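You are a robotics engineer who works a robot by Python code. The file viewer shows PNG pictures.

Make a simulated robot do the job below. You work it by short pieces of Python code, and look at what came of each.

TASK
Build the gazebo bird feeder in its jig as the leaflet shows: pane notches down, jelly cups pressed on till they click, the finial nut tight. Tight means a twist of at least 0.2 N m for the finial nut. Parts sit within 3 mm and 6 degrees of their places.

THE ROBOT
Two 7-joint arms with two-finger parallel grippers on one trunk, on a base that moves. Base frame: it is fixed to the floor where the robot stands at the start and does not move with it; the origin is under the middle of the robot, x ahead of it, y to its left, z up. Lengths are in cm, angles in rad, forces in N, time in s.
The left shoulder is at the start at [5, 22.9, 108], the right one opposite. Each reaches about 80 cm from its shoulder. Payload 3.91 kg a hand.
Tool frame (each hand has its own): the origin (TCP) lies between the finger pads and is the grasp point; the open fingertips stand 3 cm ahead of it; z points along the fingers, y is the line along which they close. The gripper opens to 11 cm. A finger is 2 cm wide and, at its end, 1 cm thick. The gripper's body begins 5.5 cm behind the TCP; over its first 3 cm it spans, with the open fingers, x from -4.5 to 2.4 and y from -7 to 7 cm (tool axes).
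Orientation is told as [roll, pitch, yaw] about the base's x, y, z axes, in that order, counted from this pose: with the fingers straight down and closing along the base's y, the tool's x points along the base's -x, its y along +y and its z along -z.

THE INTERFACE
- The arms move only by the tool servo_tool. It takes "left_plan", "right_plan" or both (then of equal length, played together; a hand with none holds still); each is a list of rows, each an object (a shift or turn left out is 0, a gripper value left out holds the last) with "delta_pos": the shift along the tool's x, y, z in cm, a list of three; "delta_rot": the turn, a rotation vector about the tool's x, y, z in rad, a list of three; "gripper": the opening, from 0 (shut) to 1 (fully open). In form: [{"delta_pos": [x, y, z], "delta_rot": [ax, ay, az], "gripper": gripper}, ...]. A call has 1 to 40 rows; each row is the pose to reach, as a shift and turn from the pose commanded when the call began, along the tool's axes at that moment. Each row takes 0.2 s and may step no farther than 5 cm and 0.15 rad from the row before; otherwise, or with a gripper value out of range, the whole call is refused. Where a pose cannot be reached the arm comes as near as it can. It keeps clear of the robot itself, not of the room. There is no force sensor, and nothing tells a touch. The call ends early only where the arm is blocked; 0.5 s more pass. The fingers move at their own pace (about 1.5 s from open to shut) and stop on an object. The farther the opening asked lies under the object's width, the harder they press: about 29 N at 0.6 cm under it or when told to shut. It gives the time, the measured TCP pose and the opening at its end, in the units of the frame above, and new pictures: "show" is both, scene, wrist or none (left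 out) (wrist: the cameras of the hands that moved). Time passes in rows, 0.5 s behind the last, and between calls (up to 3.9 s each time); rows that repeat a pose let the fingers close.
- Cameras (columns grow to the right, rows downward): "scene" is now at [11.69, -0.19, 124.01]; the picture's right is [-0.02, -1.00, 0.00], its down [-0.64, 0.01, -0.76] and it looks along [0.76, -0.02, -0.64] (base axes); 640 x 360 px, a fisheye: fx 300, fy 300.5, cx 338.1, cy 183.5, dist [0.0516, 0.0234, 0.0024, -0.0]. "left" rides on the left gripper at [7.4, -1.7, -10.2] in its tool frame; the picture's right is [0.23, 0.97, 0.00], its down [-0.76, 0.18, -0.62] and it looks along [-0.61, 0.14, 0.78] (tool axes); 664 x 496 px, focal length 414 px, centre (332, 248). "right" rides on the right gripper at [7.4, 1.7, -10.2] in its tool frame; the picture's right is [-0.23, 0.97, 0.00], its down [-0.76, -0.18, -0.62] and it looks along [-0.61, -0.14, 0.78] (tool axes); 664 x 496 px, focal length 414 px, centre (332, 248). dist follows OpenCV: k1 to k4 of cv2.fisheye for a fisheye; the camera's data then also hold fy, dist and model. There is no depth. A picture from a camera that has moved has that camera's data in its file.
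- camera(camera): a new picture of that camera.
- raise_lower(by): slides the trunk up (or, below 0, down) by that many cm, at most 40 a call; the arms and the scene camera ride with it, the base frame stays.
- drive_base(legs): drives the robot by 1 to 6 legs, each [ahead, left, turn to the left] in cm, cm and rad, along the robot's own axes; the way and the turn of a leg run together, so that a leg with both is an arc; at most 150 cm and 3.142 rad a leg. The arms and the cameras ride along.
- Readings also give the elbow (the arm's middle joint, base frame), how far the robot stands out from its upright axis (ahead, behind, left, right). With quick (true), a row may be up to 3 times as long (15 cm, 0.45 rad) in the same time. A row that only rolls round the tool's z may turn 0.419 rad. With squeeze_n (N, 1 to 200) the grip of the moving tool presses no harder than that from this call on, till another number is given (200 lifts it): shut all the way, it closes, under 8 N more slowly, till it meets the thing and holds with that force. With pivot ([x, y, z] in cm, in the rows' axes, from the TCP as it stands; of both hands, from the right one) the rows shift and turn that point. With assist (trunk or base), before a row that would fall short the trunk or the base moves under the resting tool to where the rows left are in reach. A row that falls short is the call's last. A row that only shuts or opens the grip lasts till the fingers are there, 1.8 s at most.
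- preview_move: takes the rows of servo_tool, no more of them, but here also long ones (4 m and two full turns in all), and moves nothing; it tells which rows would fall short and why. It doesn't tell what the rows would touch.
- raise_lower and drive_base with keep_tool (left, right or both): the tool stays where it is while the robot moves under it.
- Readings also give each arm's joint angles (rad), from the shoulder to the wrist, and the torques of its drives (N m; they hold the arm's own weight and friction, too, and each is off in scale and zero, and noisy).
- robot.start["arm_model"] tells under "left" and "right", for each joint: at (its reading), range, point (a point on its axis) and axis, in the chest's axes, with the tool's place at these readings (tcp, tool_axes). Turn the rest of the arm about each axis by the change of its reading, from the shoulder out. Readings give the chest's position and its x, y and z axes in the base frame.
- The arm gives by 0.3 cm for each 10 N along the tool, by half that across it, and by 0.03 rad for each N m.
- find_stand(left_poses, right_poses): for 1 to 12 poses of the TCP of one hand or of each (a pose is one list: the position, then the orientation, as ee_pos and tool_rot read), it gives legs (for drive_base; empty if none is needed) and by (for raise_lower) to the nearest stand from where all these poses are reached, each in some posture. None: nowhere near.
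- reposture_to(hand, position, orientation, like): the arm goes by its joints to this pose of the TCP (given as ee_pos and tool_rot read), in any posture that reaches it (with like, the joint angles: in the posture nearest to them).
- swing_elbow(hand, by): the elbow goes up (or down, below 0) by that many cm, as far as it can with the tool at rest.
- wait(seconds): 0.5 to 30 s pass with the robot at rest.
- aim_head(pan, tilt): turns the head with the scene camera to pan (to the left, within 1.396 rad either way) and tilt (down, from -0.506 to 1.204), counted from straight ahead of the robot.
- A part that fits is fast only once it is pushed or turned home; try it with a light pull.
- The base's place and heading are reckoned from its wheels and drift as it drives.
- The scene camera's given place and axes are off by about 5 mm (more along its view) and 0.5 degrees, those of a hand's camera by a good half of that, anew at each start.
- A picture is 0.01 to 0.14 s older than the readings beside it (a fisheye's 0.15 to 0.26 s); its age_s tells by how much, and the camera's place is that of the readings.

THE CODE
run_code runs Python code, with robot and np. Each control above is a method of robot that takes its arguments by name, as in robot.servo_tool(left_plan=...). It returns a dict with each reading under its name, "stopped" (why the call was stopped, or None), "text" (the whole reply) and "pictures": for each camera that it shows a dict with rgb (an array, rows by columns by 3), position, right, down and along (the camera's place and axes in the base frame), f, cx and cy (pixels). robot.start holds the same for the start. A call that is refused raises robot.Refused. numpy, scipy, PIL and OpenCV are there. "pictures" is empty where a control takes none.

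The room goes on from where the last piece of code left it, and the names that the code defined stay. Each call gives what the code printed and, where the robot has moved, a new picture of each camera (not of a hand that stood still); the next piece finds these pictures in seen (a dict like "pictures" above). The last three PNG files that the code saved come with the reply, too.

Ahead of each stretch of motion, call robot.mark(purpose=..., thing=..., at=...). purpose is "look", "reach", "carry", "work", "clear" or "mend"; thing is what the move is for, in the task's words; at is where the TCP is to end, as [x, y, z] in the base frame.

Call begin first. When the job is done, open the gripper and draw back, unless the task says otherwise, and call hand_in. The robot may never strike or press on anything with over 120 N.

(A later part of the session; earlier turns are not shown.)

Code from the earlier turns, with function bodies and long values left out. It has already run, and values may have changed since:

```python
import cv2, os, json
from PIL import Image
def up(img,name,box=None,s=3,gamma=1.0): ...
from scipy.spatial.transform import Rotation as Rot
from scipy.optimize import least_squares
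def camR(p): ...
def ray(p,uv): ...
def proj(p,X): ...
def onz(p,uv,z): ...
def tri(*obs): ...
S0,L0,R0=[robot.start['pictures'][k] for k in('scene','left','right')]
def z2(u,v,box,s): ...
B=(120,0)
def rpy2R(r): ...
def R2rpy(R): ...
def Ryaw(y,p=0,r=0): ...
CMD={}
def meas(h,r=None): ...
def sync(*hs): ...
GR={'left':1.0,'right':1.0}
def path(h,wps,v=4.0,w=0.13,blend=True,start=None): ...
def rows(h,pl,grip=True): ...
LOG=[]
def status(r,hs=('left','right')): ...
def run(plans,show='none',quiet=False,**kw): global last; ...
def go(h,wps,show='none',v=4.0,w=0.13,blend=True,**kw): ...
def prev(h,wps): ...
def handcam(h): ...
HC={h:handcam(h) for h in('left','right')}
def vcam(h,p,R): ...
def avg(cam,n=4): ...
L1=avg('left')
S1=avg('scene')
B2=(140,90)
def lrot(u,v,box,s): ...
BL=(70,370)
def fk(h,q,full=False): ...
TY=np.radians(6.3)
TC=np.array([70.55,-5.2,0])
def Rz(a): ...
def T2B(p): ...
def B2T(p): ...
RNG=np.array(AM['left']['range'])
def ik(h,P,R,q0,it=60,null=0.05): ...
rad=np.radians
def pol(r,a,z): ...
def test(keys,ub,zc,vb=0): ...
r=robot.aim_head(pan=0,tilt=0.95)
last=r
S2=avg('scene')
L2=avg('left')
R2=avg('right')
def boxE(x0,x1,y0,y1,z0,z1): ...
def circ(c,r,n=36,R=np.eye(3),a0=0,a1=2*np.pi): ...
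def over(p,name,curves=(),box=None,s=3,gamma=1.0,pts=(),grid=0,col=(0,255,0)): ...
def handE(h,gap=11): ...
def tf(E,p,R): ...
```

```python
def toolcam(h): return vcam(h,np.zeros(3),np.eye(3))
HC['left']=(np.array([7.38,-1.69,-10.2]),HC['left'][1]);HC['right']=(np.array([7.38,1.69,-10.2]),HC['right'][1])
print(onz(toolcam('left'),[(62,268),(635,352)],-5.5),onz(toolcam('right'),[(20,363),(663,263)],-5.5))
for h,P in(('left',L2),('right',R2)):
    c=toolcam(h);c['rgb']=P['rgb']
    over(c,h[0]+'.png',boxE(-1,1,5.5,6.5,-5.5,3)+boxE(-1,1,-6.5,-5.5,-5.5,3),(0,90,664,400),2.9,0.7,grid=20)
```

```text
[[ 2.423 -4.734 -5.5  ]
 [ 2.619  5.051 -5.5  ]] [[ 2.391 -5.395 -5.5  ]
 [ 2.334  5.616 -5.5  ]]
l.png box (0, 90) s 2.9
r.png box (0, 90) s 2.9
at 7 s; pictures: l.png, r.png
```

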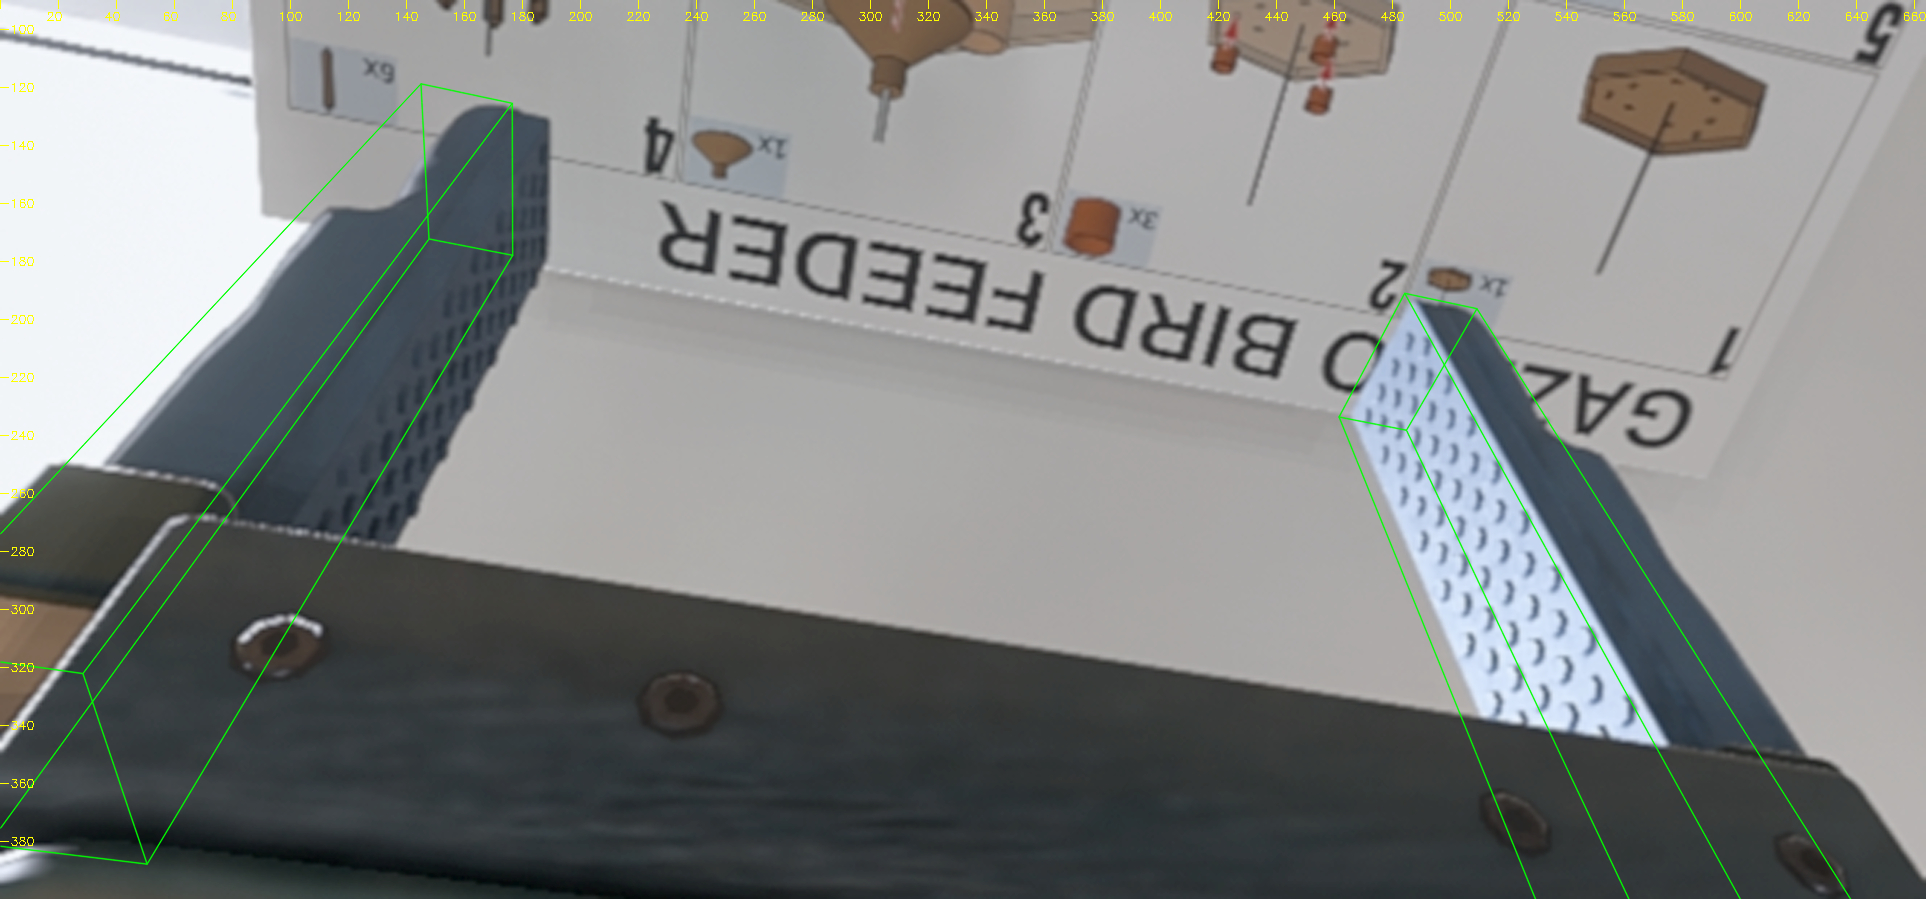

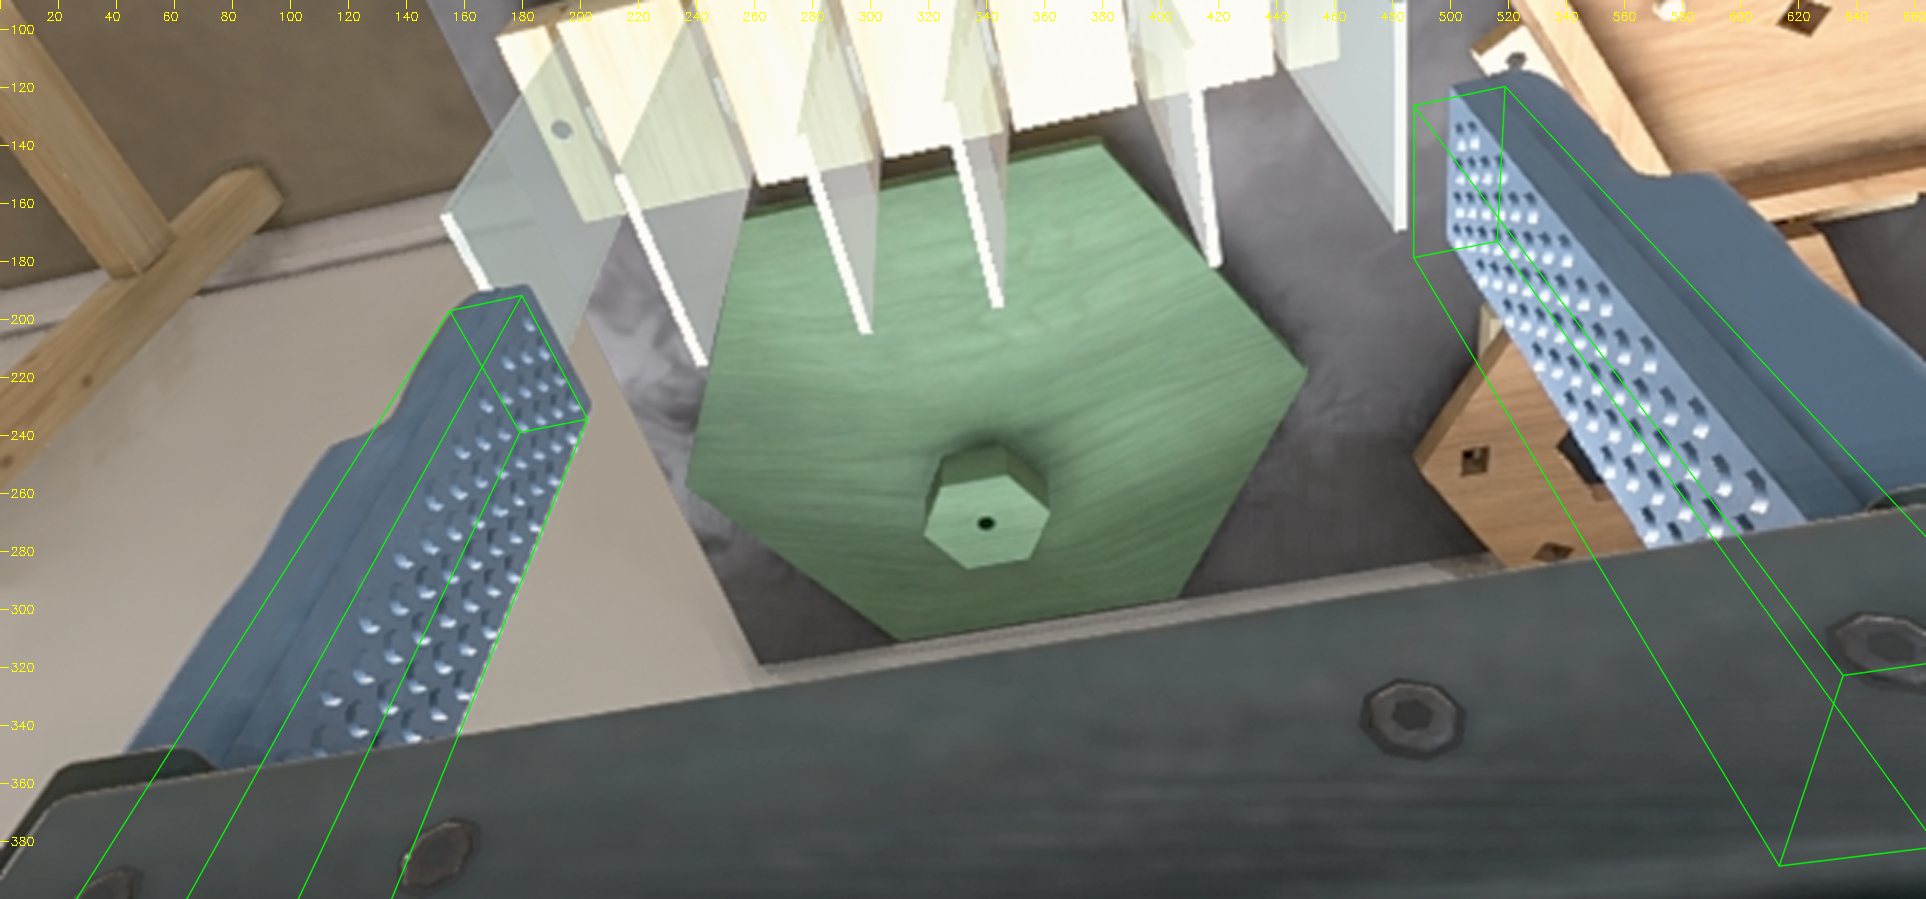

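```python
for h,P in(('left',L2),('right',R2)):
    p,R=meas(h);print(h,R.T@(P['position']-p),(camR(P)@R).round(4).tolist())
    P_,R_=fk(h,last[h+'_joint angles']);C=np.array(last['chest axes']).T;print(C@P_+last['chest position'],p,R2rpy(C@R_),last[h+'_tool_rot'])
over(S2,'a.png',[],(250,40,560,250),6,0.8,grid=10)
over(R2,'r.png',[],(420,0,664,160),7,1.2,grid=10)
```

```text
left [  7.139  -1.627 -10.255] [[0.2267, 0.974, -0.0], [-0.7621, 0.1773, -0.6227], [-0.6065, 0.1412, 0.7825]]
[ 74.064  22.047 115.884] [ 74.03  21.98 115.88] [-0.001 -0.822  0.053] [0.0, -0.823, 0.053]
right [  7.434   1.613 -10.073] [[-0.2279, 0.9737, -0.001], [-0.7601, -0.1787, -0.6248], [-0.6084, -0.1417, 0.7808]]
[ 66.744 -35.429 109.303] [ 66.78 -35.44 109.52] [ 0.001 -0.002  0.115] [0.0, 0.001, 0.115]
a.png box (250, 40) s 6
r.png box (420, 0) s 7
at 7 s; pictures: a.png, r.png
```

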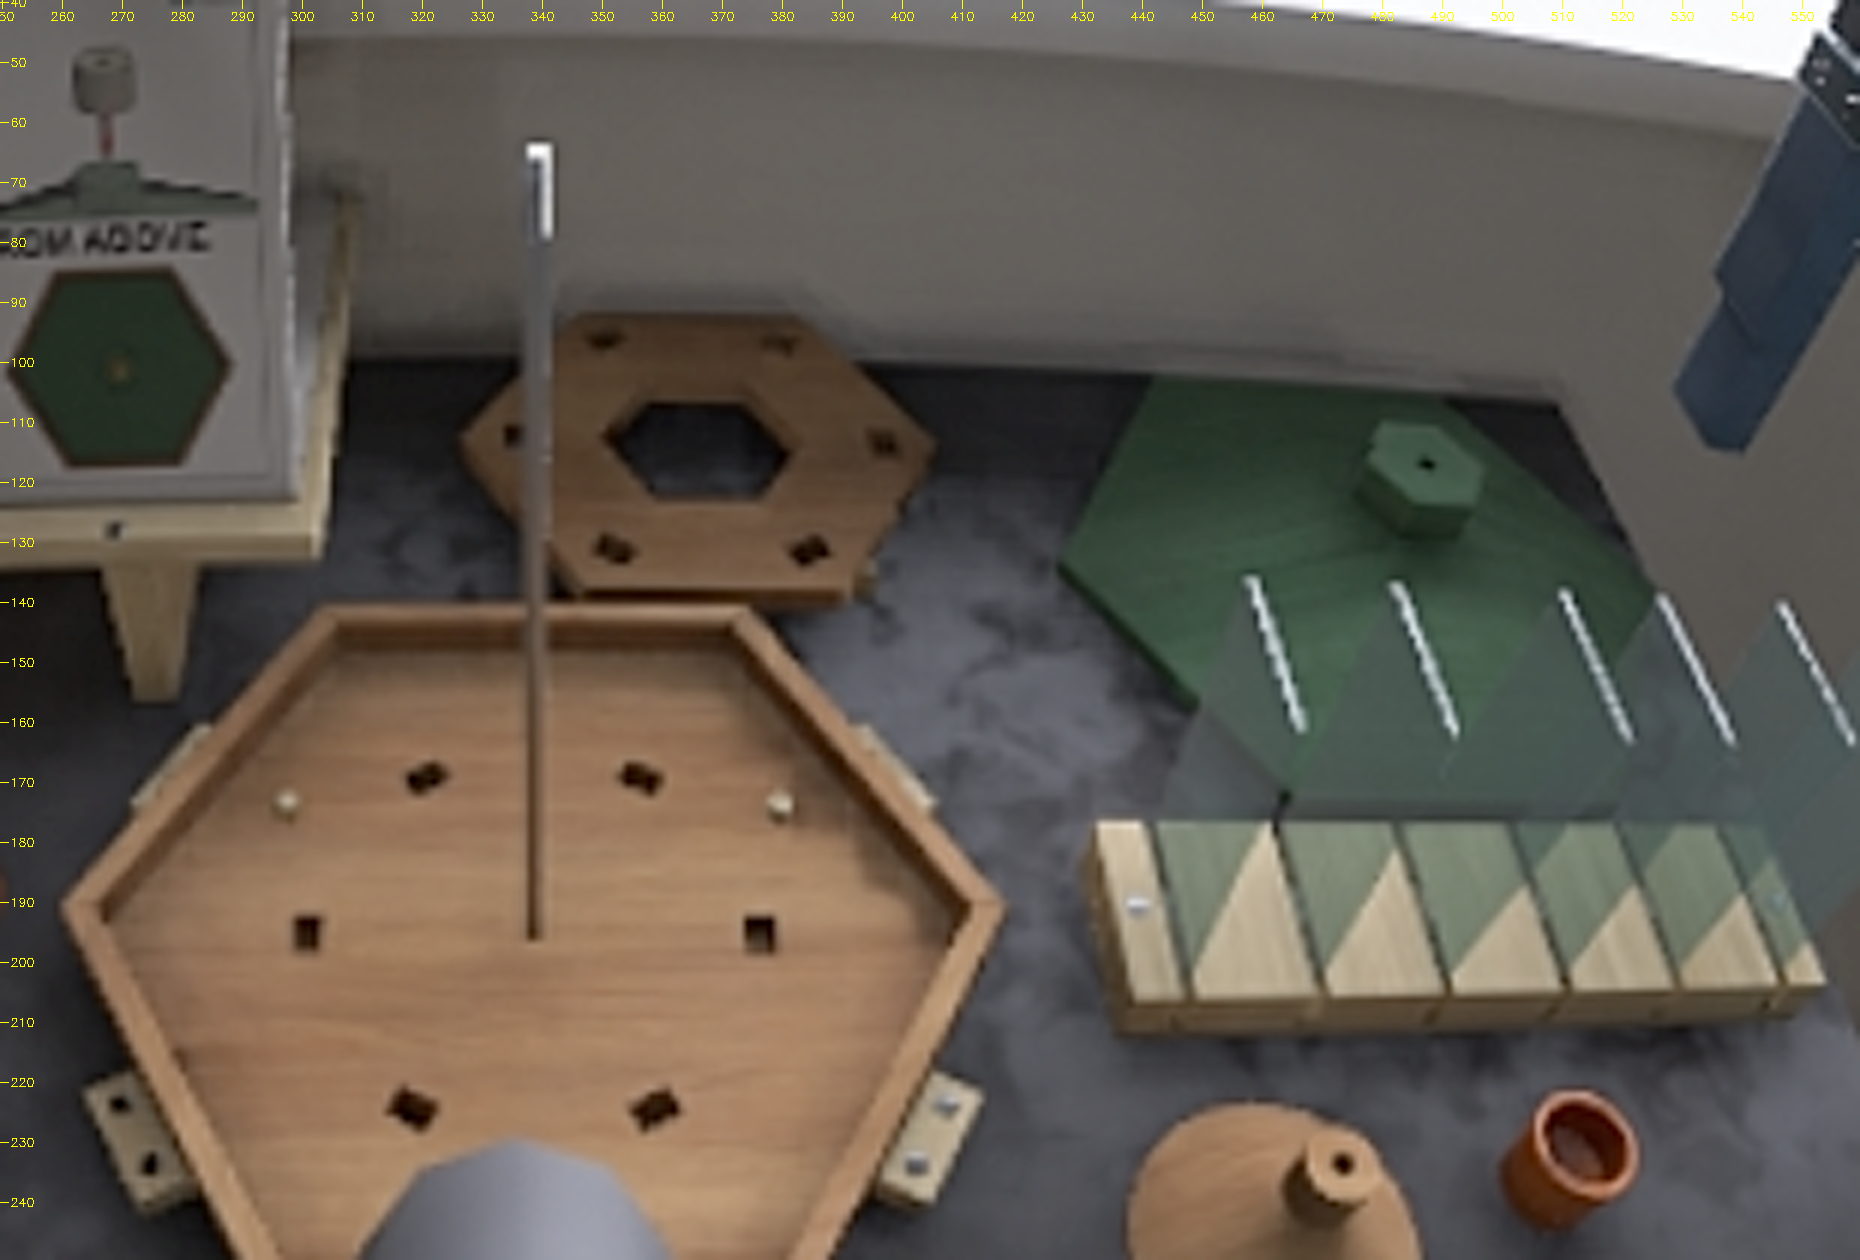

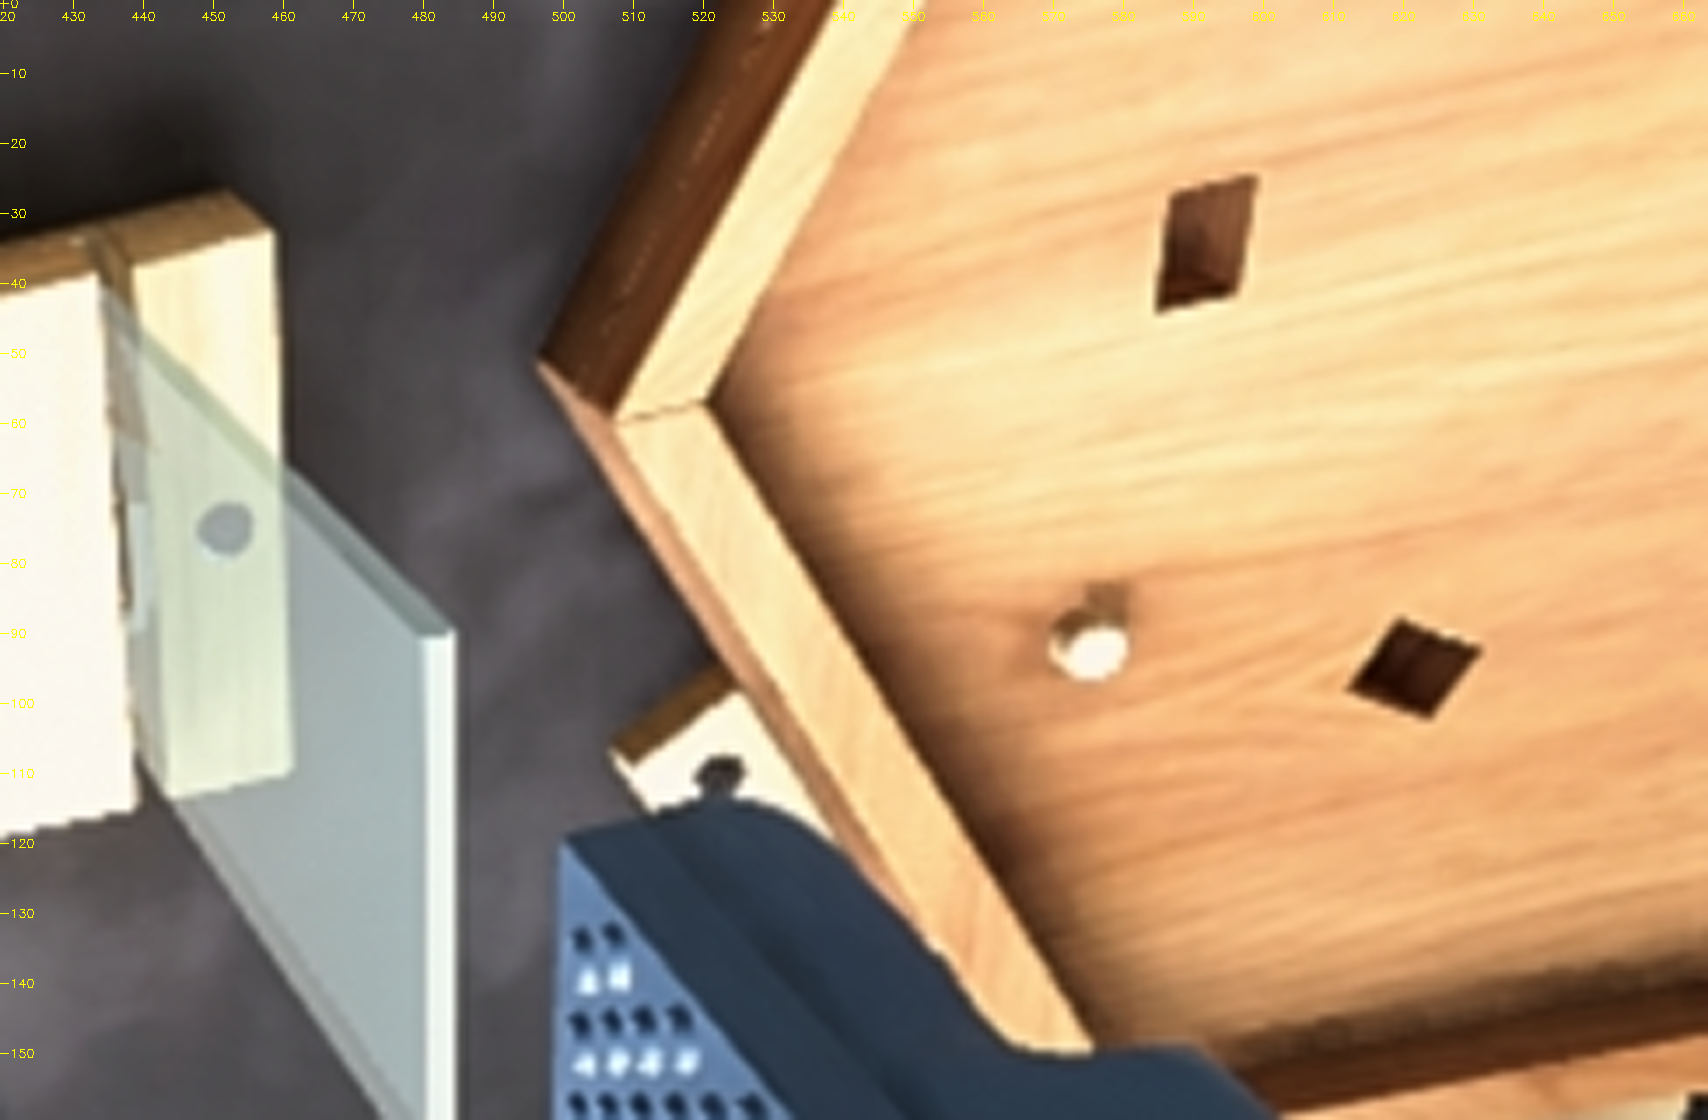

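```python
NOM={'left':(np.array([7.38,-1.69,-10.2]),np.array([[0.2267,0.974,0],[-0.7621,0.1773,-0.6227],[-0.6065,0.1412,0.7825]])),
     'right':(np.array([7.38,1.69,-10.2]),np.array([[-0.2267,0.974,0],[-0.7621,-0.1773,-0.6227],[-0.6065,-0.1412,0.7825]]))}
for h in NOM: NOM[h]=(NOM[h][0],Rot.from_matrix(NOM[h][1]).as_matrix())
PICS={};OBS=[]
def fkb(h,r):
    P_,R_=fk(h,r[h+'_joint angles']);C=np.array(r['chest axes']).T;return C@P_+r['chest position'],Rot.from_matrix(C@R_).as_matrix()
def reg(name,pic,cam,r=None,ep=1):
    d=dict(pic=pic,cam=cam,ep=ep)
    if cam!='scene':
        t,M=NOM[cam];Rc=Rot.from_matrix(camR(pic).T@M).as_matrix();pc=pic['position']-Rc@t
        pm,Rm=meas(cam,r);pf,Rf=fkb(cam,r)
        d.update(src=dict(cam=(pc,Rc),meas=(pm,Rm),fk=(pf,Rf),cmd=CMD[cam]),q=r[cam+'_joint angles'])
        d['p']=(pc+pm+pf)/3;d['R']=Rot.from_matrix([Rc,Rm,Rf]).mean().as_matrix()
    PICS[name]=d
r1=LOG[0]
reg('S1',S1,'scene',ep=0);reg('L0',L0,'left',robot.start,0);reg('R0',R0,'right',robot.start,0);reg('L1',L1,'left',r1,0)
reg('S2',S2,'scene');reg('R2',R2,'right',last)
def obs(pic,box,s,d,sig=0.5):
    for k,uv in d.items(): OBS.append((pic,k,np.array(z2(*uv,box,s)),sig))
obs('S2',(250,40),6,{'h30':(427,777),'h90':(308,932),'h150':(412,1110),'h210':(654,1110),'h270':(760,934),'h330':(640,778),'p60':(287,801),'p300':(780,804),'rodtop':(539,150),
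 'r90':(62,905),'r270':(1005,905),'r30':(320,605),'r330':(746,605),'roofhole':(1427,464),'scA':(1138,904),'scB':(1780,900),'rkBL':(1096,822),'rkFL':(1133,1001),'rkFR':(1826,982),
 'ringR':(883,442),'ringFR':(779,342),'roofL':(1058,567),'cone':(1343,1163),'cupR':(1585,1137),'tBR':(1560,403)},0.35)
obs('S2',(80,105),8,{'cap':(1180,1050),'cupL1':(875,1015),'cupL2':(1270,617),'cupola':(649,1008),'prFR':(1036,885),'prBR':(1128,500),'tFL':(146,1246),'tBRt':(815,138),'tBMt':(525,152),'tBLt':(266,175),'tFRt':(690,403),'tFMt':(385,412),'tFLt':(122,425),'lsc':(1512,186)},0.5)
obs('R2',(420,0),7,{'h270':(1206,244),'h330':(1415,668),'p300':(1089,644),'r270':(612,422),'i270':(709,402),'scA':(225,528),'rkFL':(274,232),'rkBL':(294,771)})
obs('R2',(130,0),3.5,{'scB':(223,471),'rkFR':(146,359),'roofhole':(735,945),'roofL':(1122,764),'ringR':(1325,871),'ringFR':(1418,981),'tBR':(465,1117)})
obs('S1',B2,4.5,{'h30':(878,313),'h90':(824,387),'h150':(910,461),'h210':(1056,449),'h270':(1095,366),'h330':(1005,302),'p60':(799,327),'p180':(996,492),'p300':(1092,301),'cap':(569,527),'cupL1':(415,523),'cupL2':(583,362),'cupola':(289,537),'cone':(1460,408),'cupR':(1596,412),'scA':(1311,335),'r90':(675,377),'r270':(1234,330),'r30':(798,228),'r330':(1052,215),'prFR':(478,480),'prBR':(497,337),'tBRt':(396,112),'tBMt':(247,128),'tBLt':(108,147),'tFMt':(204,208),'tFLt':(54,228),'lsc':(686,173),'ringR':(1108,144),'ringFR':(1037,102)},0.45)
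obs('S1',B,4,{'rodtop':(953,226),'tFL':(66,980)})
obs('L0',(30,100),3,{'cap':(1011,391),'cupL1':(1218,428),'h150':(540,405),'h90':(645,543),'r150':(641,278),'i150':(625,303),'r90':(842,587),'prFR':(1126,486),'tFL':(1866,289)},0.6)
obs('R0',(180,130),3,{'cone':(631,487),'cupR':(376,526)},0.6)
for k,uv in {'tFLt':(190,320),'tBLt':(370,105),'tFMt':(665,390),'tBMt':(742,165),'tBRt':(1112,220)}.items(): OBS.append(('L1',k,np.array(lrot(*uv,BL,4)),1.0))
OBS.append(('L1','lsc',np.array(lrot(1277,1033,(40,150),3)),1.0))
TOOLOBS={'left':[((1,-5.5,3),(189.0,131.05)),((-1,-5.5,3),(188.6,178.6)),((1,5.5,3),(486.6,192.1)),((-1,5.5,3),(464.8,232.8))],
 'right':[((1,-5.5,3),(182.1,187.9)),((-1,-5.5,3),(203.8,229.3)),((1,5.5,3),(500,120)),((-1,5.5,3),(498.6,171.7))]}
SCREW={'left':[(96,313),(234,333),(522,373),(625,387)],'right':[(34,402),(151,384),(487,337),(648,314)]}
PAR={'tray':np.array([70.5,-5.2,77.6,TY]),'dim':np.array([7.65,10.2,0.9,15.4,14.2,2.2,29.5]),'ml':np.zeros(6),'mr':np.zeros(6),'ms':np.zeros(6),'drift':np.zeros(3),'scr':np.array([2.4,-6.4,4.3,2.4,-6.4,2.6])}
def traypt(k,P):
    t=P['tray'];d=P['dim']
    if k=='rodtop': return t[:3]+[0,0,d[6]]
    r,z={'h':(d[0],0),'p':(d[1],d[2]),'r':(d[3],d[5]),'i':(d[4],d[5])}[k[0]];a=rad(float(k[1:]))+t[3]
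    return t[:3]+[r*np.cos(a),r*np.sin(a),z]
istray=lambda k:k=='rodtop' or (k[0] in 'hpri' and k[1:].isdigit())
def rv(v): return cv2.Rodrigues(np.array(v,float))[0]
def hcam(h,p,R,P=None):
    m=(P or PAR)['m'+h[0]];t,M=NOM[h];A=M@rv(m[3:]).T@R.T
    return dict(position=p+R@(t+m[:3]),right=A[0],down=A[1],along=A[2],f=414.2,cx=331.5,cy=247.5)
def tcp(name,P=None):
    P=P or PAR;d=PICS[name];e=P.get('e_'+name,np.zeros(6));return d['p']+e[:3],rv(e[3:])@d['R']
def cam(name,P=None):
    P=P or PAR;d=PICS[name];pic=d['pic']
    if d['cam']=='scene':
        m=P['ms'];A=rv(m[3:])@camR(pic);c=dict(pic);c.update(position=pic['position']+camR(pic).T@m[:3],right=A[0],down=A[1],along=A[2])
    else:
        c=hcam(d['cam'],*tcp(name,P),P);c['rgb']=pic['rgb']
    if d['ep']==0:
        D=Rz(P['drift'][2]);c['position']=D@(c['position']-TC)+TC+[*P['drift'][:2],0]
        for k in('right','down','along'): c[k]=D@c[k]
    return c
def BA(verbose=True):
    cnt={}
    for o in OBS: cnt.setdefault(o[1],set()).add(o[0])
    use=[o for o in OBS if istray(o[1]) or len(cnt[o[1]])>1]
    for k in {o[1] for o in use if not istray(o[1])}:
        if 'x_'+k not in PAR: PAR['x_'+k]=tri(*[(cam(o[0]),o[2]) for o in use if o[1]==k])[0]
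    names=sorted({o[0] for o in use})
    for n in names:
        if PICS[n]['cam']!='scene': PAR.setdefault('e_'+n,np.zeros(6))
    ks=[k for k in PAR if not k.startswith('e_') or k[2:] in names];ix=np.cumsum([0]+[len(PAR[k]) for k in ks])
    un=lambda x:{k:x[ix[i]:ix[i+1]] for i,k in enumerate(ks)}
    by={n:[o for o in use if o[0]==n] for n in names}
    UV={n:np.array([o[2] for o in by[n]]) for n in names};SG={n:np.array([o[3] for o in by[n]])[:,None] for n in names}
    def f(x,det=False):
        P=un(x);R=[];D={}
        for n in names:
            X=np.array([traypt(o[1],P) if istray(o[1]) else P['x_'+o[1]] for o in by[n]])
            e=proj(cam(n,P),X).reshape(-1,2)-UV[n];R.append((e/SG[n]).ravel());D[n]=e
            if 'e_'+n in P: R.append(P['e_'+n]/([0.07]*3+[0.0015]*3))
        s=P['scr'];SX=[[s[0],-s[2],s[1]],[s[3],-s[5],s[4]],[s[3],s[5],s[4]],[s[0],s[2],s[1]]]
        for h in('left','right'):
            c=hcam(h,np.zeros(3),np.eye(3),P);e=proj(c,[o[0] for o in TOOLOBS[h]])-[o[1] for o in TOOLOBS[h]];R.append(e.ravel()/1.2);D[h]=e
            e=proj(c,SX)-SCREW[h];R.append(e.ravel()/1.5);D[h+'s']=e
            R.append(P['m'+h[0]]/([0.3]*3+[0.005]*3))
        R.append((s[[0,3]]-2.4)/0.2);R.append(P['ms']/([0.6]*3+[0.009]*3));R.append(P['drift']/[1,1,0.02]);R.append((P['dim'][4:5]-14.2)/2)
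        return D if det else np.concatenate(R)
    s=least_squares(f,np.concatenate([PAR[k] for k in ks]),loss='soft_l1',f_scale=1.5,x_scale='jac',max_nfev=30);PAR.update(un(s.x))
    sd=un(np.sqrt(np.diag(np.linalg.pinv(s.jac.T@s.jac))))
    D=f(s.x,True)
    if verbose:
        for k in ks:
            if not k.startswith('x_'): print(k,PAR[k].round(4),'sd',sd[k][:3].round(2))
        for n in D: print(n,'rms %.2f'%np.sqrt((D[n]**2).mean()),[(by[n][i][1],D[n][i].round(1).tolist()) for i in range(len(D[n])) if n in by and np.hypot(*D[n][i])>1.3])
    return sd
sd=BA()
TY=PAR['tray'][3];
def T2B(p): return np.r_[PAR['tray'][:2],0]+Rz(PAR['tray'][3])@np.array(p,float)
def B2T(p): return (np.array(p,float)-np.r_[PAR['tray'][:2],0])@Rz(PAR['tray'][3])
for k in PAR:
    if k.startswith('x_'): print(k,PAR[k].round(2),B2T(PAR[k]).round(2),sd[k].round(2))
```

```text
tray [69.758 -4.686 77.556  0.112] sd [0.11 0.09 0.19]
dim [ 7.527  9.872  0.567 15.538 14.347  1.596 29.311] sd [0.04 0.05 0.07]
ml [ 0.258 -0.452 -0.335 -0.006 -0.003  0.001] sd [0.05 0.05 0.05]
mr [-0.222 -0.24   0.263  0.002 -0.003  0.001] sd [0.05 0.04 0.05]
ms [-0.074 -0.258  1.005  0.004 -0.001 -0.   ] sd [0.14 0.17 0.12]
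drift [-0.621  0.515  0.005] sd [0.1  0.05 0.  ]
scr [ 2.434 -6.383  4.446  2.403 -6.358  2.46 ] sd [0.07 0.07 0.06]
e_L0 [ 0.046  0.033  0.047  0.001 -0.001 -0.   ] sd [0.07 0.07 0.07]
e_L1 [-0.047 -0.017 -0.13  -0.001  0.001  0.   ] sd [0.08 0.07 0.1 ]
e_R0 [ 0.028 -0.018  0.039 -0.    -0.001 -0.   ] sd [0.07 0.07 0.07]
e_R2 [-0.049 -0.004  0.017  0.     0.001 -0.   ] sd [0.07 0.06 0.07]
L0 rms 0.34 []
L1 rms 0.38 []
R0 rms 0.31 []
R2 rms 0.21 []
S1 rms 0.34 [('rodtop', [-0.2, -1.6])]
S2 rms 0.23 []
left rms 0.79 []
lefts rms 0.54 []
right rms 1.12 []
rights rms 0.50 []
x_rkFL [ 68.87 -24.49  78.29] [ -3.09 -19.58  78.29] [0.11 0.09 0.23]
x_prBR [74.08 22.13 77.49] [ 7.29 26.17 77.49] [0.35 0.24 0.38]
x_roofhole [ 91.47 -37.62  83.4 ] [ 17.9  -35.14  83.4 ] [0.27 0.14 0.29]
x_ringR [ 94.8  -16.37  78.35] [ 23.59 -14.4   78.35] [0.24 0.11 0.25]
x_tBRt [71.78 24.16 93.49] [ 5.22 28.44 93.49] [0.22 0.15 0.17]
x_cap [58.   14.96 77.93] [-9.49 20.84 77.93] [0.21 0.17 0.31]
x_ringFR [100.8  -11.97  78.38] [ 30.04 -10.7   78.38] [0.28 0.12 0.27]
x_scB [ 75.16 -50.95  78.99] [  0.21 -46.57  78.99] [0.18 0.22 0.35]
x_tBR [106.36 -51.01  76.43] [ 31.21 -50.12  76.43] [0.58 0.32 0.49]
x_rkFR [ 71.81 -52.13  78.75] [ -3.25 -47.37  78.75] [0.16 0.22 0.34]
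x_cupR [ 64.56 -39.93  78.9 ] [ -9.09 -34.44  78.9 ] [0.21 0.19 0.32]
x_cupL1 [57.22 22.44 78.94] [-9.44 28.35 78.94] [0.22 0.22 0.33]
x_scA [ 72.45 -24.92  78.52] [  0.42 -20.41  78.52] [0.12 0.09 0.22]
x_tFMt [62.88 31.17 93.66] [-2.84 36.4  93.66] [0.19 0.16 0.17]
x_tBMt [71.01 32.21 93.46] [ 5.35 36.52 93.46] [0.23 0.18 0.18]
x_roofL [ 90.09 -23.65  77.  ] [ 18.1  -21.12  77.  ] [0.24 0.11 0.29]
x_tFLt [61.94 38.98 93.66] [-2.9  44.27 93.66] [0.22 0.23 0.2 ]
x_rkBL [ 75.96 -23.7   78.42] [  4.04 -19.59  78.42] [0.14 0.09 0.23]
x_cupL2 [69.79 16.04 78.84] [ 2.34 20.59 78.84] [0.3  0.2  0.35]
x_tBLt [70.02 40.13 93.51] [ 5.25 44.51 93.51] [0.27 0.25 0.2 ]
x_tFL [48.24 44.9  75.26] [-15.85  51.68  75.26] [0.18 0.37 0.35]
x_prFR [62.24 20.85 76.93] [-4.63 26.22 76.93] [0.27 0.23 0.38]
x_cupola [56.52 29.09 78.63] [-9.39 35.04 78.63] [0.22 0.26 0.32]
x_lsc [79.56 10.84 84.92] [11.47 14.34 84.92] [0.25 0.13 0.21]
x_cone [ 61.5  -29.54  81.89] [-10.98 -23.78  81.89] [0.16 0.11 0.25]
at 7 s; pictures: none, as the robot has not moved
```

```python
def gridpts(x0,x1,y0,y1,z0,z1,s=0.7):
    g=[np.linspace(a,b,max(2,int(np.ceil((b-a)/s))+1)) for a,b in((x0,x1),(y0,y1),(z0,z1))]
    X=np.stack(np.meshgrid(*g,indexing='ij'),-1);m=np.ones(X.shape[:3],bool);m[1:-1,1:-1,1:-1]=False;return X[m]
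def cylpts(r,z0,z1,c=(0,0),n=20,s=1.0): return np.concatenate([circ([*c,z],r,n) for z in np.linspace(z0,z1,int(abs(z1-z0)/s)+2)])
def handpts(h,gap):
    s=-1 if h=='left' else 1;g=gap/2
    return {'body':np.r_[gridpts(-2.45,2.45,-5.4,5.4,-11.5,-5.5),gridpts(-1.1,1.1,-g-1.6,g+1.6,-7.5,-5.5)],'bump':gridpts(-4.5,-2.4,-3,3,-12,-6.5),
     'wrist':np.r_[cylpts(3.9,-16,-11.5),cylpts(5.5,-23,-15.5)],'cam':np.r_[gridpts(6.2,10.2,s*1.8-1.9,s*1.8+1.9,-13.4,-9.2),gridpts(2.4,7,s*1-1.5,s*1+1.5,-13.5,-11)],
     'fing':np.concatenate([gridpts(-1,1,*sorted((k*g,k*(g+t))),z0,z1,0.5) for k in(1,-1) for t,z0,z1 in((1,0.8,3),(1.6,-5.5,0.8))])}
def sd_cyl(X,u,v,r,z0,z1):
    a=np.hypot(X[:,0]-u,X[:,1]-v)-r;b=np.maximum(z0-X[:,2],X[:,2]-z1);return np.minimum(np.maximum(a,b),0)+np.hypot(np.maximum(a,0),np.maximum(b,0))
def sd_box(X,u0,u1,v0,v1,z0,z1,yaw=0):
    if yaw: X=X@Rz(yaw)
    q=np.maximum([u0,v0,z0]-X,X-[u1,v1,z1]);return np.minimum(q.max(1),0)+np.linalg.norm(np.maximum(q,0),axis=1)
W={'table':('b',-16.3,32,-51,52,70,75.6),'floor':('c',0,0,13,75,77.55),'rod':('c',0,0,0.3,77,106.9),'prack':('b',-4.9,7.6,26,47,75,77.3),'grack':('b',-3.3,4.2,-47.5,-19.5,75,78.5),
 'cap':('c',-9.5,20.84,3.1,75,78),'cupola':('c',-9.4,35.04,2.1,75,78.8),'nut':('c',-9.5,42,1.3,75,78.8),'cupL1':('c',-9.44,28.35,1.8,75,79),'cupL2':('c',2.34,20.6,1.8,75,79),'cupR':('c',-9.1,-34.44,1.8,75,79),
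 'cone':('c',-11,-23.8,4.9,75,78.5),'coneneck':('c',-11,-23.8,1.5,75,82),'ledge':('b',10,15,6,52,75,85.5),'leaf1':('b',13,30,7,54,85,93),'leaf2':('b',16.5,30,7,54,93,101),'leaf3':('b',20,32,7,54,101,113),
 'wall':('b',32,40,-80,80,0,92),'sill':('b',29,45,-90,8,92,96),'roof':('c',17.9,-35.1,13,75,79),'knob':('c',17.9,-35.1,2.5,75,83.4),'ring':('c',23.5,-6.9,9.5,75,78.4)}
for k in range(6): W['rim%d'%k]=('b',12.4,13.5,-7.8,7.8,75,79.2,rad(60*k))
for n,(u,v) in dict(FR=(-2.85,28.4),FM=(-2.85,36.4),FL=(-2.9,44.4),BR=(5.25,28.4),BM=(5.3,36.5),BL=(5.25,44.5)).items(): W['post'+n]=('c',u,v,1.4,77,93.7)
for i in range(6): W['pane%d'%i]=('b',-2.9,3.7,-21.6-4.75*i-0.6,-21.6-4.75*i+0.6,77,92.5)
def TR(yaw,pitch=0,roll=0): return Ryaw(PAR['tray'][3]+rad(yaw),rad(pitch),rad(roll))
def check(h,pl,skip=(),held=None,arm=True,thr=1.5,sub=3):
    best={};q=np.array(last[h+'_joint angles']);C=np.array(last['chest axes']).T;ch=np.array(last['chest position']);pp,Rp=CMD[h];gp=GR[h];mm=9
    for i,(p,R,g) in enumerate(pl):
        hp=handpts(h,11*max(g,gp) if held is None else last[h+'_finger_gap'])
        if held is not None: hp['held']=held
        for f in np.linspace(0,1,sub+1)[1:]:
            p_=pp+(p-pp)*f;R_=rv(f*Rot.from_matrix(R@Rp.T).as_rotvec())@Rp
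            parts={k:B2T(X@R_.T+p_) for k,X in hp.items()};off={}
            if arm and f==1:
                q,e=ik(h,C.T@(p-ch),C.T@R,q,it=12,null=0.02);pts=fk(h,q,True)[2]@C.T+ch;parts['arm']=B2T(np.linspace(pts[3],pts[5],20));off['arm']=5.2
                mm=min(mm,np.minimum(q-RNG[:,0],RNG[:,1]-q).min())
                if e>0.2: print('row',i,'ik err %.2f'%e,q.round(2))
            for k,X in parts.items():
                lo=X.min(0)
                for n,o in W.items():
                    if n in skip or (k,n) in skip: continue
                    d=(sd_cyl if o[0]=='c' else sd_box)(X,*o[1:]).min()-off.get(k,0)
                    if d<best.get((k,n),(thr,))[0]: best[(k,n)]=(round(float(d),2),i)
        pp,Rp,gp=p,R,g
    print(h,len(pl),'rows; near:',sorted(best.items(),key=lambda x:x[1])[:10],'joint margin %.2f'%mm,q.round(2))
def pv(h,pl):
    print(robot.preview_move(**{h+'_plan':rows(h,pl[:40])})['text'])
RL1=TR(0,-14)
plL=path('left',[dict(p=T2B([-12,28.35,101]),R=RL1,g=0.55),dict(p=T2B([-11.5,28.35,86.5]))])
check('left',plL);pv('left',plL)
```

```text
left 11 rows; near: [] joint margin 0.01 [ 1.35  1.39 -1.73  2.43 -2.12  1.25 -2.  ]
every row is in reach
at 7 s; pictures: scene
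```

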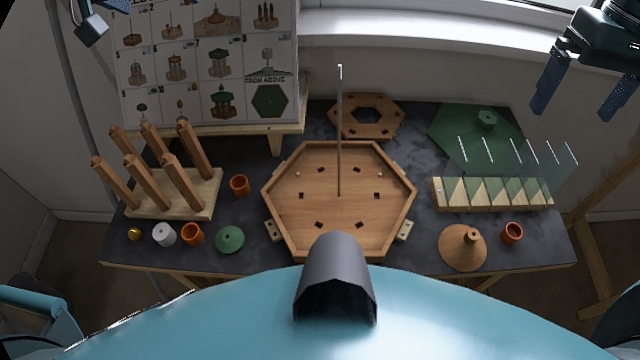

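```python
def snap(name,h,n=3):
    P=avg(h,n);reg(name,P,h,last)
    s=PICS[name]['src'];print(name,{k:(B2T(v[0])).round(2).tolist() for k,v in s.items()},{k:Rot.from_matrix(v[1]@s['cmd'][1].T).as_rotvec().round(4).tolist() for k,v in s.items() if k!='cmd'})
    return cam(name)
def avg(cam_,n=3):
    ps=[robot.camera(camera=cam_)['pictures'][cam_] for i in range(n)]
    p=dict(ps[-1]);p['rgb']=np.array([q['rgb'] for q in ps],float).mean(0).round().astype(np.uint8);return p
RL1=TR(0,-8)
plL=path('left',[dict(p=T2B([-9.7,28.35,100]),R=RL1,g=0.55),dict(p=T2B([-9.8,28.35,86.5]))])
check('left',plL)
robot.mark(purpose='reach',thing='jelly cup',at=T2B([-9.8,28.35,86.5]).round(1).tolist())
r=run({'left':plL})
c=snap('L3','left')
over(c,'l.png',[circ(PAR['x_cupL1'],1.75)],(0,0,664,360),2.8,1,pts=[PAR['x_'+k] for k in('cap','cupola','cupL1','prFR')],grid=20)
```

```text
left 11 rows; near: [] joint margin 0.15 [ 1.4   1.31 -1.73  2.31 -1.95  1.3  -2.08]
t 9.4 stopped: None chest [26.32, -9.44, 114.45]
  left [56.94 22.51 86.61] [ 0.001 -0.145  0.112] gap 6.02 err [0.08 0.11 0.11] [ 0.002 -0.005  0.   ]
     q [1.354, 1.312, -1.695, 2.311, -1.969, 1.295, -2.084] tau [4.4, 0.03, 6.34, 0.97, -0.31, -0.02, 0.35]
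L3 {'cam': [-9.61, 28.55, 86.63], 'meas': [-9.71, 28.46, 86.61], 'fk': [-9.81, 28.5, 86.62], 'cmd': [-9.8, 28.35, 86.5]} {'cam': [0.0041, -0.0034, 0.0008], 'meas': [0.0016, -0.0052, 0.0004], 'fk': [0.0026, -0.0024, -0.0007]}
l.png box (0, 0) s 2.8
at 9 s; pictures: scene, left, l.png
```

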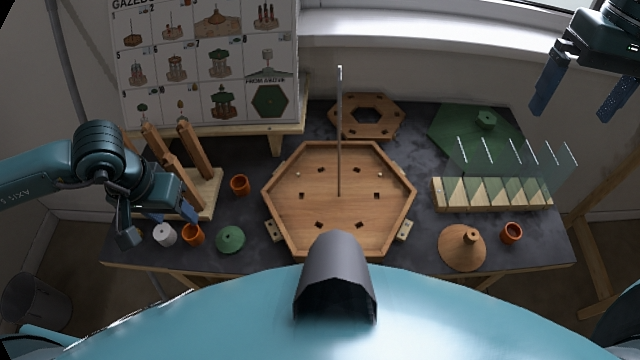

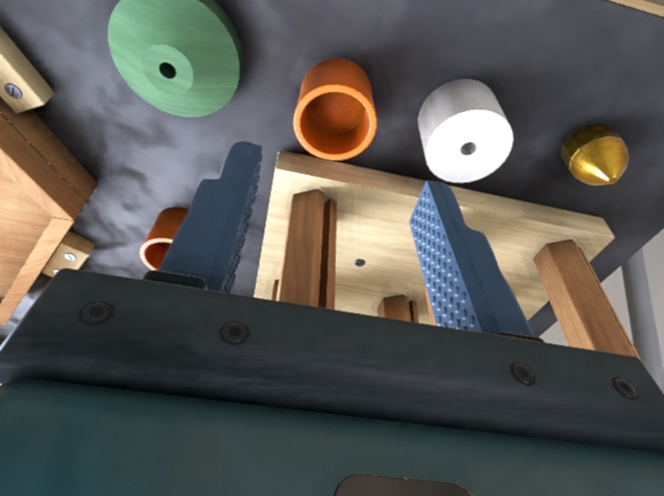

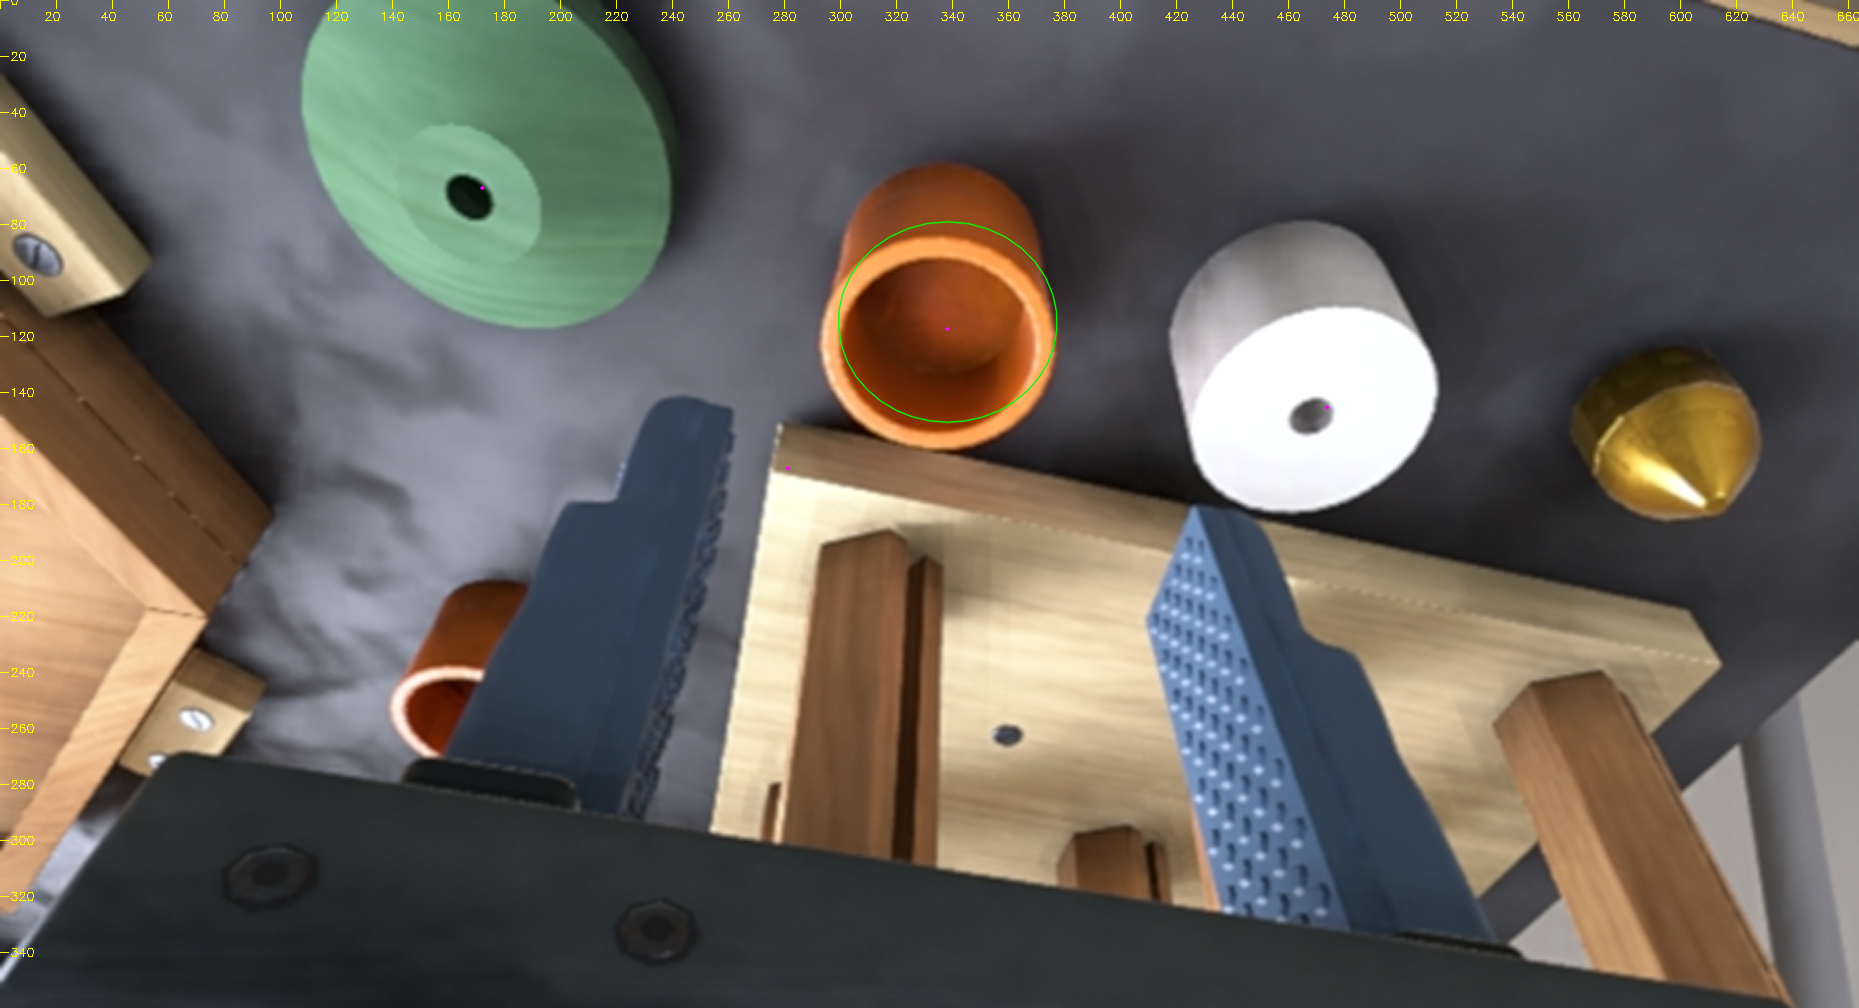

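```python
from scipy.ndimage import map_coordinates, gaussian_filter
def edges(c,curves,rng=4,step=2.0,thr=6,mask=None):
    img=gaussian_filter(c['rgb'].astype(float),(0.6,0.6,0));H,Wd=img.shape[:2];out=[]
    for ci,cv in enumerate(curves):
        cv=np.array(cv,float);uv=proj(c,cv).reshape(-1,2);L=np.r_[0,np.cumsum(np.linalg.norm(np.diff(uv,axis=0),axis=1))]
        if L[-1]<1 or L[-1]>3000: continue
        n=max(2,int(L[-1]/step));s=np.interp((np.arange(n)+.5)/n*L[-1],L,np.arange(len(cv)));i=np.minimum(s.astype(int),len(cv)-2);f=(s-i)[:,None]
        P=proj(c,cv[i]*(1-f)+cv[i+1]*f).reshape(-1,2);T=uv[i+1]-uv[i];T/=np.linalg.norm(T,axis=1)[:,None];N=np.c_[-T[:,1],T[:,0]]
        ds=np.arange(-rng-1,rng+1.01,0.25);Q=P[:,None]+N[:,None]*ds[None,:,None]
        V=np.stack([map_coordinates(img[...,k],[Q[...,1],Q[...,0]],order=1,mode='nearest') for k in range(3)],-1)
        G=np.linalg.norm(V[:,4:]-V[:,:-4],axis=-1);dd=ds[2:-2]
        for j in range(n):
            if not(2<P[j,0]<Wd-3 and 2<P[j,1]<H-3): continue
            if mask is not None and mask[int(P[j,1]),int(P[j,0])]: continue
            g=G[j];pk=[k for k in range(1,len(g)-1) if g[k]>=g[k-1] and g[k]>g[k+1] and g[k]>thr]
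            if not pk: continue
            k=max(pk,key=lambda k:g[k]*np.exp(-0.5*(dd[k]/rng)**2));w=g[max(k-4,0):k+5];d_=dd[max(k-4,0):k+5];w=np.maximum(w-0.6*g[k],0)
            out.append((ci,i[j],f[j,0],*(P[j]+N[j]*(w@d_/w.sum())),*N[j]))
    return np.array(out).reshape(-1,7)
def eres(c,curves,E):
    if len(E)==0: return np.zeros(0)
    off=np.cumsum([0]+[len(x) for x in curves]);A=np.concatenate(curves);k=off[E[:,0].astype(int)]+E[:,1].astype(int);f=E[:,2:3]
    return ((proj(c,A[k]*(1-f)+A[k+1]*f).reshape(-1,2)-E[:,3:5])*E[:,5:7]).sum(1)
def efit(fn,x0,sig=None,rngs=(5,3,2,1.5),masks=None,thr=6,extra=None):
    """fn(x)-> list of (cam,curves)"""
    x=np.array(x0,float);x0=x.copy()
    for rg in rngs:
        Es=[edges(c,cv,rg,thr=thr,mask=None if masks is None else masks[i]) for i,(c,cv) in enumerate(fn(x))]
        def f(x):
            r=[eres(c,cv,E) for (c,cv),E in zip(fn(x),Es)]
            if sig is not None: r.append((x-x0)/sig*0.5)
            if extra: r.append(extra(x))
            return np.concatenate(r)
        s=least_squares(f,x,loss='cauchy',f_scale=max(0.4,rg/5),x_scale='jac');x=s.x
    n=sum(len(E) for E in Es);r=s.fun[:n];print('efit n',n,'inl %.2f'%(abs(r)<0.7).mean(),'med %.2f'%np.median(abs(r)))
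    efit.E=Es;efit.sd=np.sqrt(np.diag(np.linalg.pinv(s.jac.T@s.jac)))*0.5
    return x
def arc_toward(c,C,r,half=80,R=np.eye(3),away=False):
    d=(c['position']-C)@R;a=np.arctan2(d[1],d[0])+(np.pi if away else 0);return circ(C,r,20,R,a-rad(half),a+rad(half))
def cylsil(c,C,r,z0,z1,R=np.eye(3)):
    d=(c['position']-C)@R;a=np.arctan2(d[1],d[0]);b=np.arccos(min(1,r/np.hypot(d[0],d[1])))
    return [C+np.array([[r*np.cos(a+s*b),r*np.sin(a+s*b),z] for z in np.linspace(z0,z1,4)])@R.T for s in(1,-1)]
obs('L3',(0,0),2.8,{'cap':(469,197),'cupola':(1311,416),'prFR':(773,472),'r90':(207,618),'i90':(147,607),'prFL':(1720,663),'psA':(1007,735),'jigL1':(37,257),'nut':(1712,505)})
obs('L0',(30,100),3,{'psA':(1243,611),'jigL1':(794,428)})
obs('S1',B2,4.5,{'psA':(371,412),'nut':(152,547)});obs('S2',(250,40),6,{'jigL1':(121,1104)},0.4);obs('S2',(80,105),8,{'prFL':(352,868)},0.6)
def cupfn(c):
    return lambda x:[(c,[circ(x[:3],x[3]),circ(x[:3],x[4]),arc_toward(c,x[:3]-[0,0,x[5]],x[3],65)])]
x=efit(cupfn(c),[*onz(c,(335,122),79),1.85,1.55,3.5],[1,1,0.01,1,1,1]);print(x,B2T(x[:3]))
OBS.append(('L3','cupL1',proj(c,x[:3]),0.4))
sd=BA();c=cam('L3')
x=efit(cupfn(c),[*PAR['x_cupL1'],1.85,1.55,3.5],[1,1,0.01,1,1,1]);print(x,B2T(x[:3]))
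for k in('cap','cupola','cupL1','cupL2','nut','prFR','cupR','cone'):print(k,B2T(PAR['x_'+k]))
over(c,'l.png',cupfn(c)(x)[0][1],(260,40,420,180),6)
```

```text
efit n 247 inl 0.97 med 0.17
[57.607 22.404 79.     1.897  1.576  1.884] [-9.056 28.276 79.   ]
tray [69.781 -4.741 77.711  0.111] sd [0.09 0.07 0.12]
dim [ 7.502  9.84   0.564 15.48  14.332  1.582 29.208] sd [0.03 0.05 0.07]
ml [ 0.284 -0.425 -0.33  -0.004 -0.005  0.001] sd [0.05 0.04 0.05]
mr [-0.205 -0.251  0.267  0.001 -0.004  0.001] sd [0.05 0.03 0.05]
ms [-0.053 -0.362  1.107  0.004 -0.002 -0.001] sd [0.12 0.16 0.1 ]
drift [-0.542  0.514  0.004] sd [0.07 0.04 0.  ]
scr [ 2.471 -6.402  4.424  2.447 -6.381  2.445] sd [0.07 0.06 0.06]
e_L0 [ 0.066  0.021  0.055  0.001 -0.001 -0.001] sd [0.08 0.06 0.07]
e_L1 [-0.024 -0.078 -0.107 -0.001  0.001 -0.   ] sd [0.07 0.08 0.09]
e_R0 [ 0.035 -0.016  0.046 -0.    -0.001 -0.   ] sd [0.07 0.07 0.07]
e_R2 [-0.036  0.005  0.01   0.     0.001 -0.   ] sd [0.07 0.06 0.06]
e_L3 [-0.091  0.042 -0.    -0.    -0.     0.001] sd [0.07 0.07 0.06]
L0 rms 0.42 []
L1 rms 0.38 []
L3 rms 0.11 []
R0 rms 0.32 []
R2 rms 0.23 []
S1 rms 0.34 [('rodtop', [-0.2, -1.5])]
S2 rms 0.26 []
left rms 0.76 []
lefts rms 0.65 []
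right rms 1.13 []
rights rms 0.50 []
efit n 271 inl 0.93 med 0.17
[57.609 22.463 78.853  1.913  1.591  2.639] [-9.097 28.38  78.853]
cap [-9.492 20.764 78.105]
cupola [-9.41  34.851 78.838]
cupL1 [-9.109 28.38  78.853]
cupL2 [ 2.322 20.517 79.009]
nut [-9.674 42.219 79.255]
prFR [-4.786 26.048 77.238]
cupR [ -9.021 -34.37   78.989]
cone [-10.905 -23.73   81.977]
l.png box (260, 40) s 6
at 9 s; pictures: l.png
```

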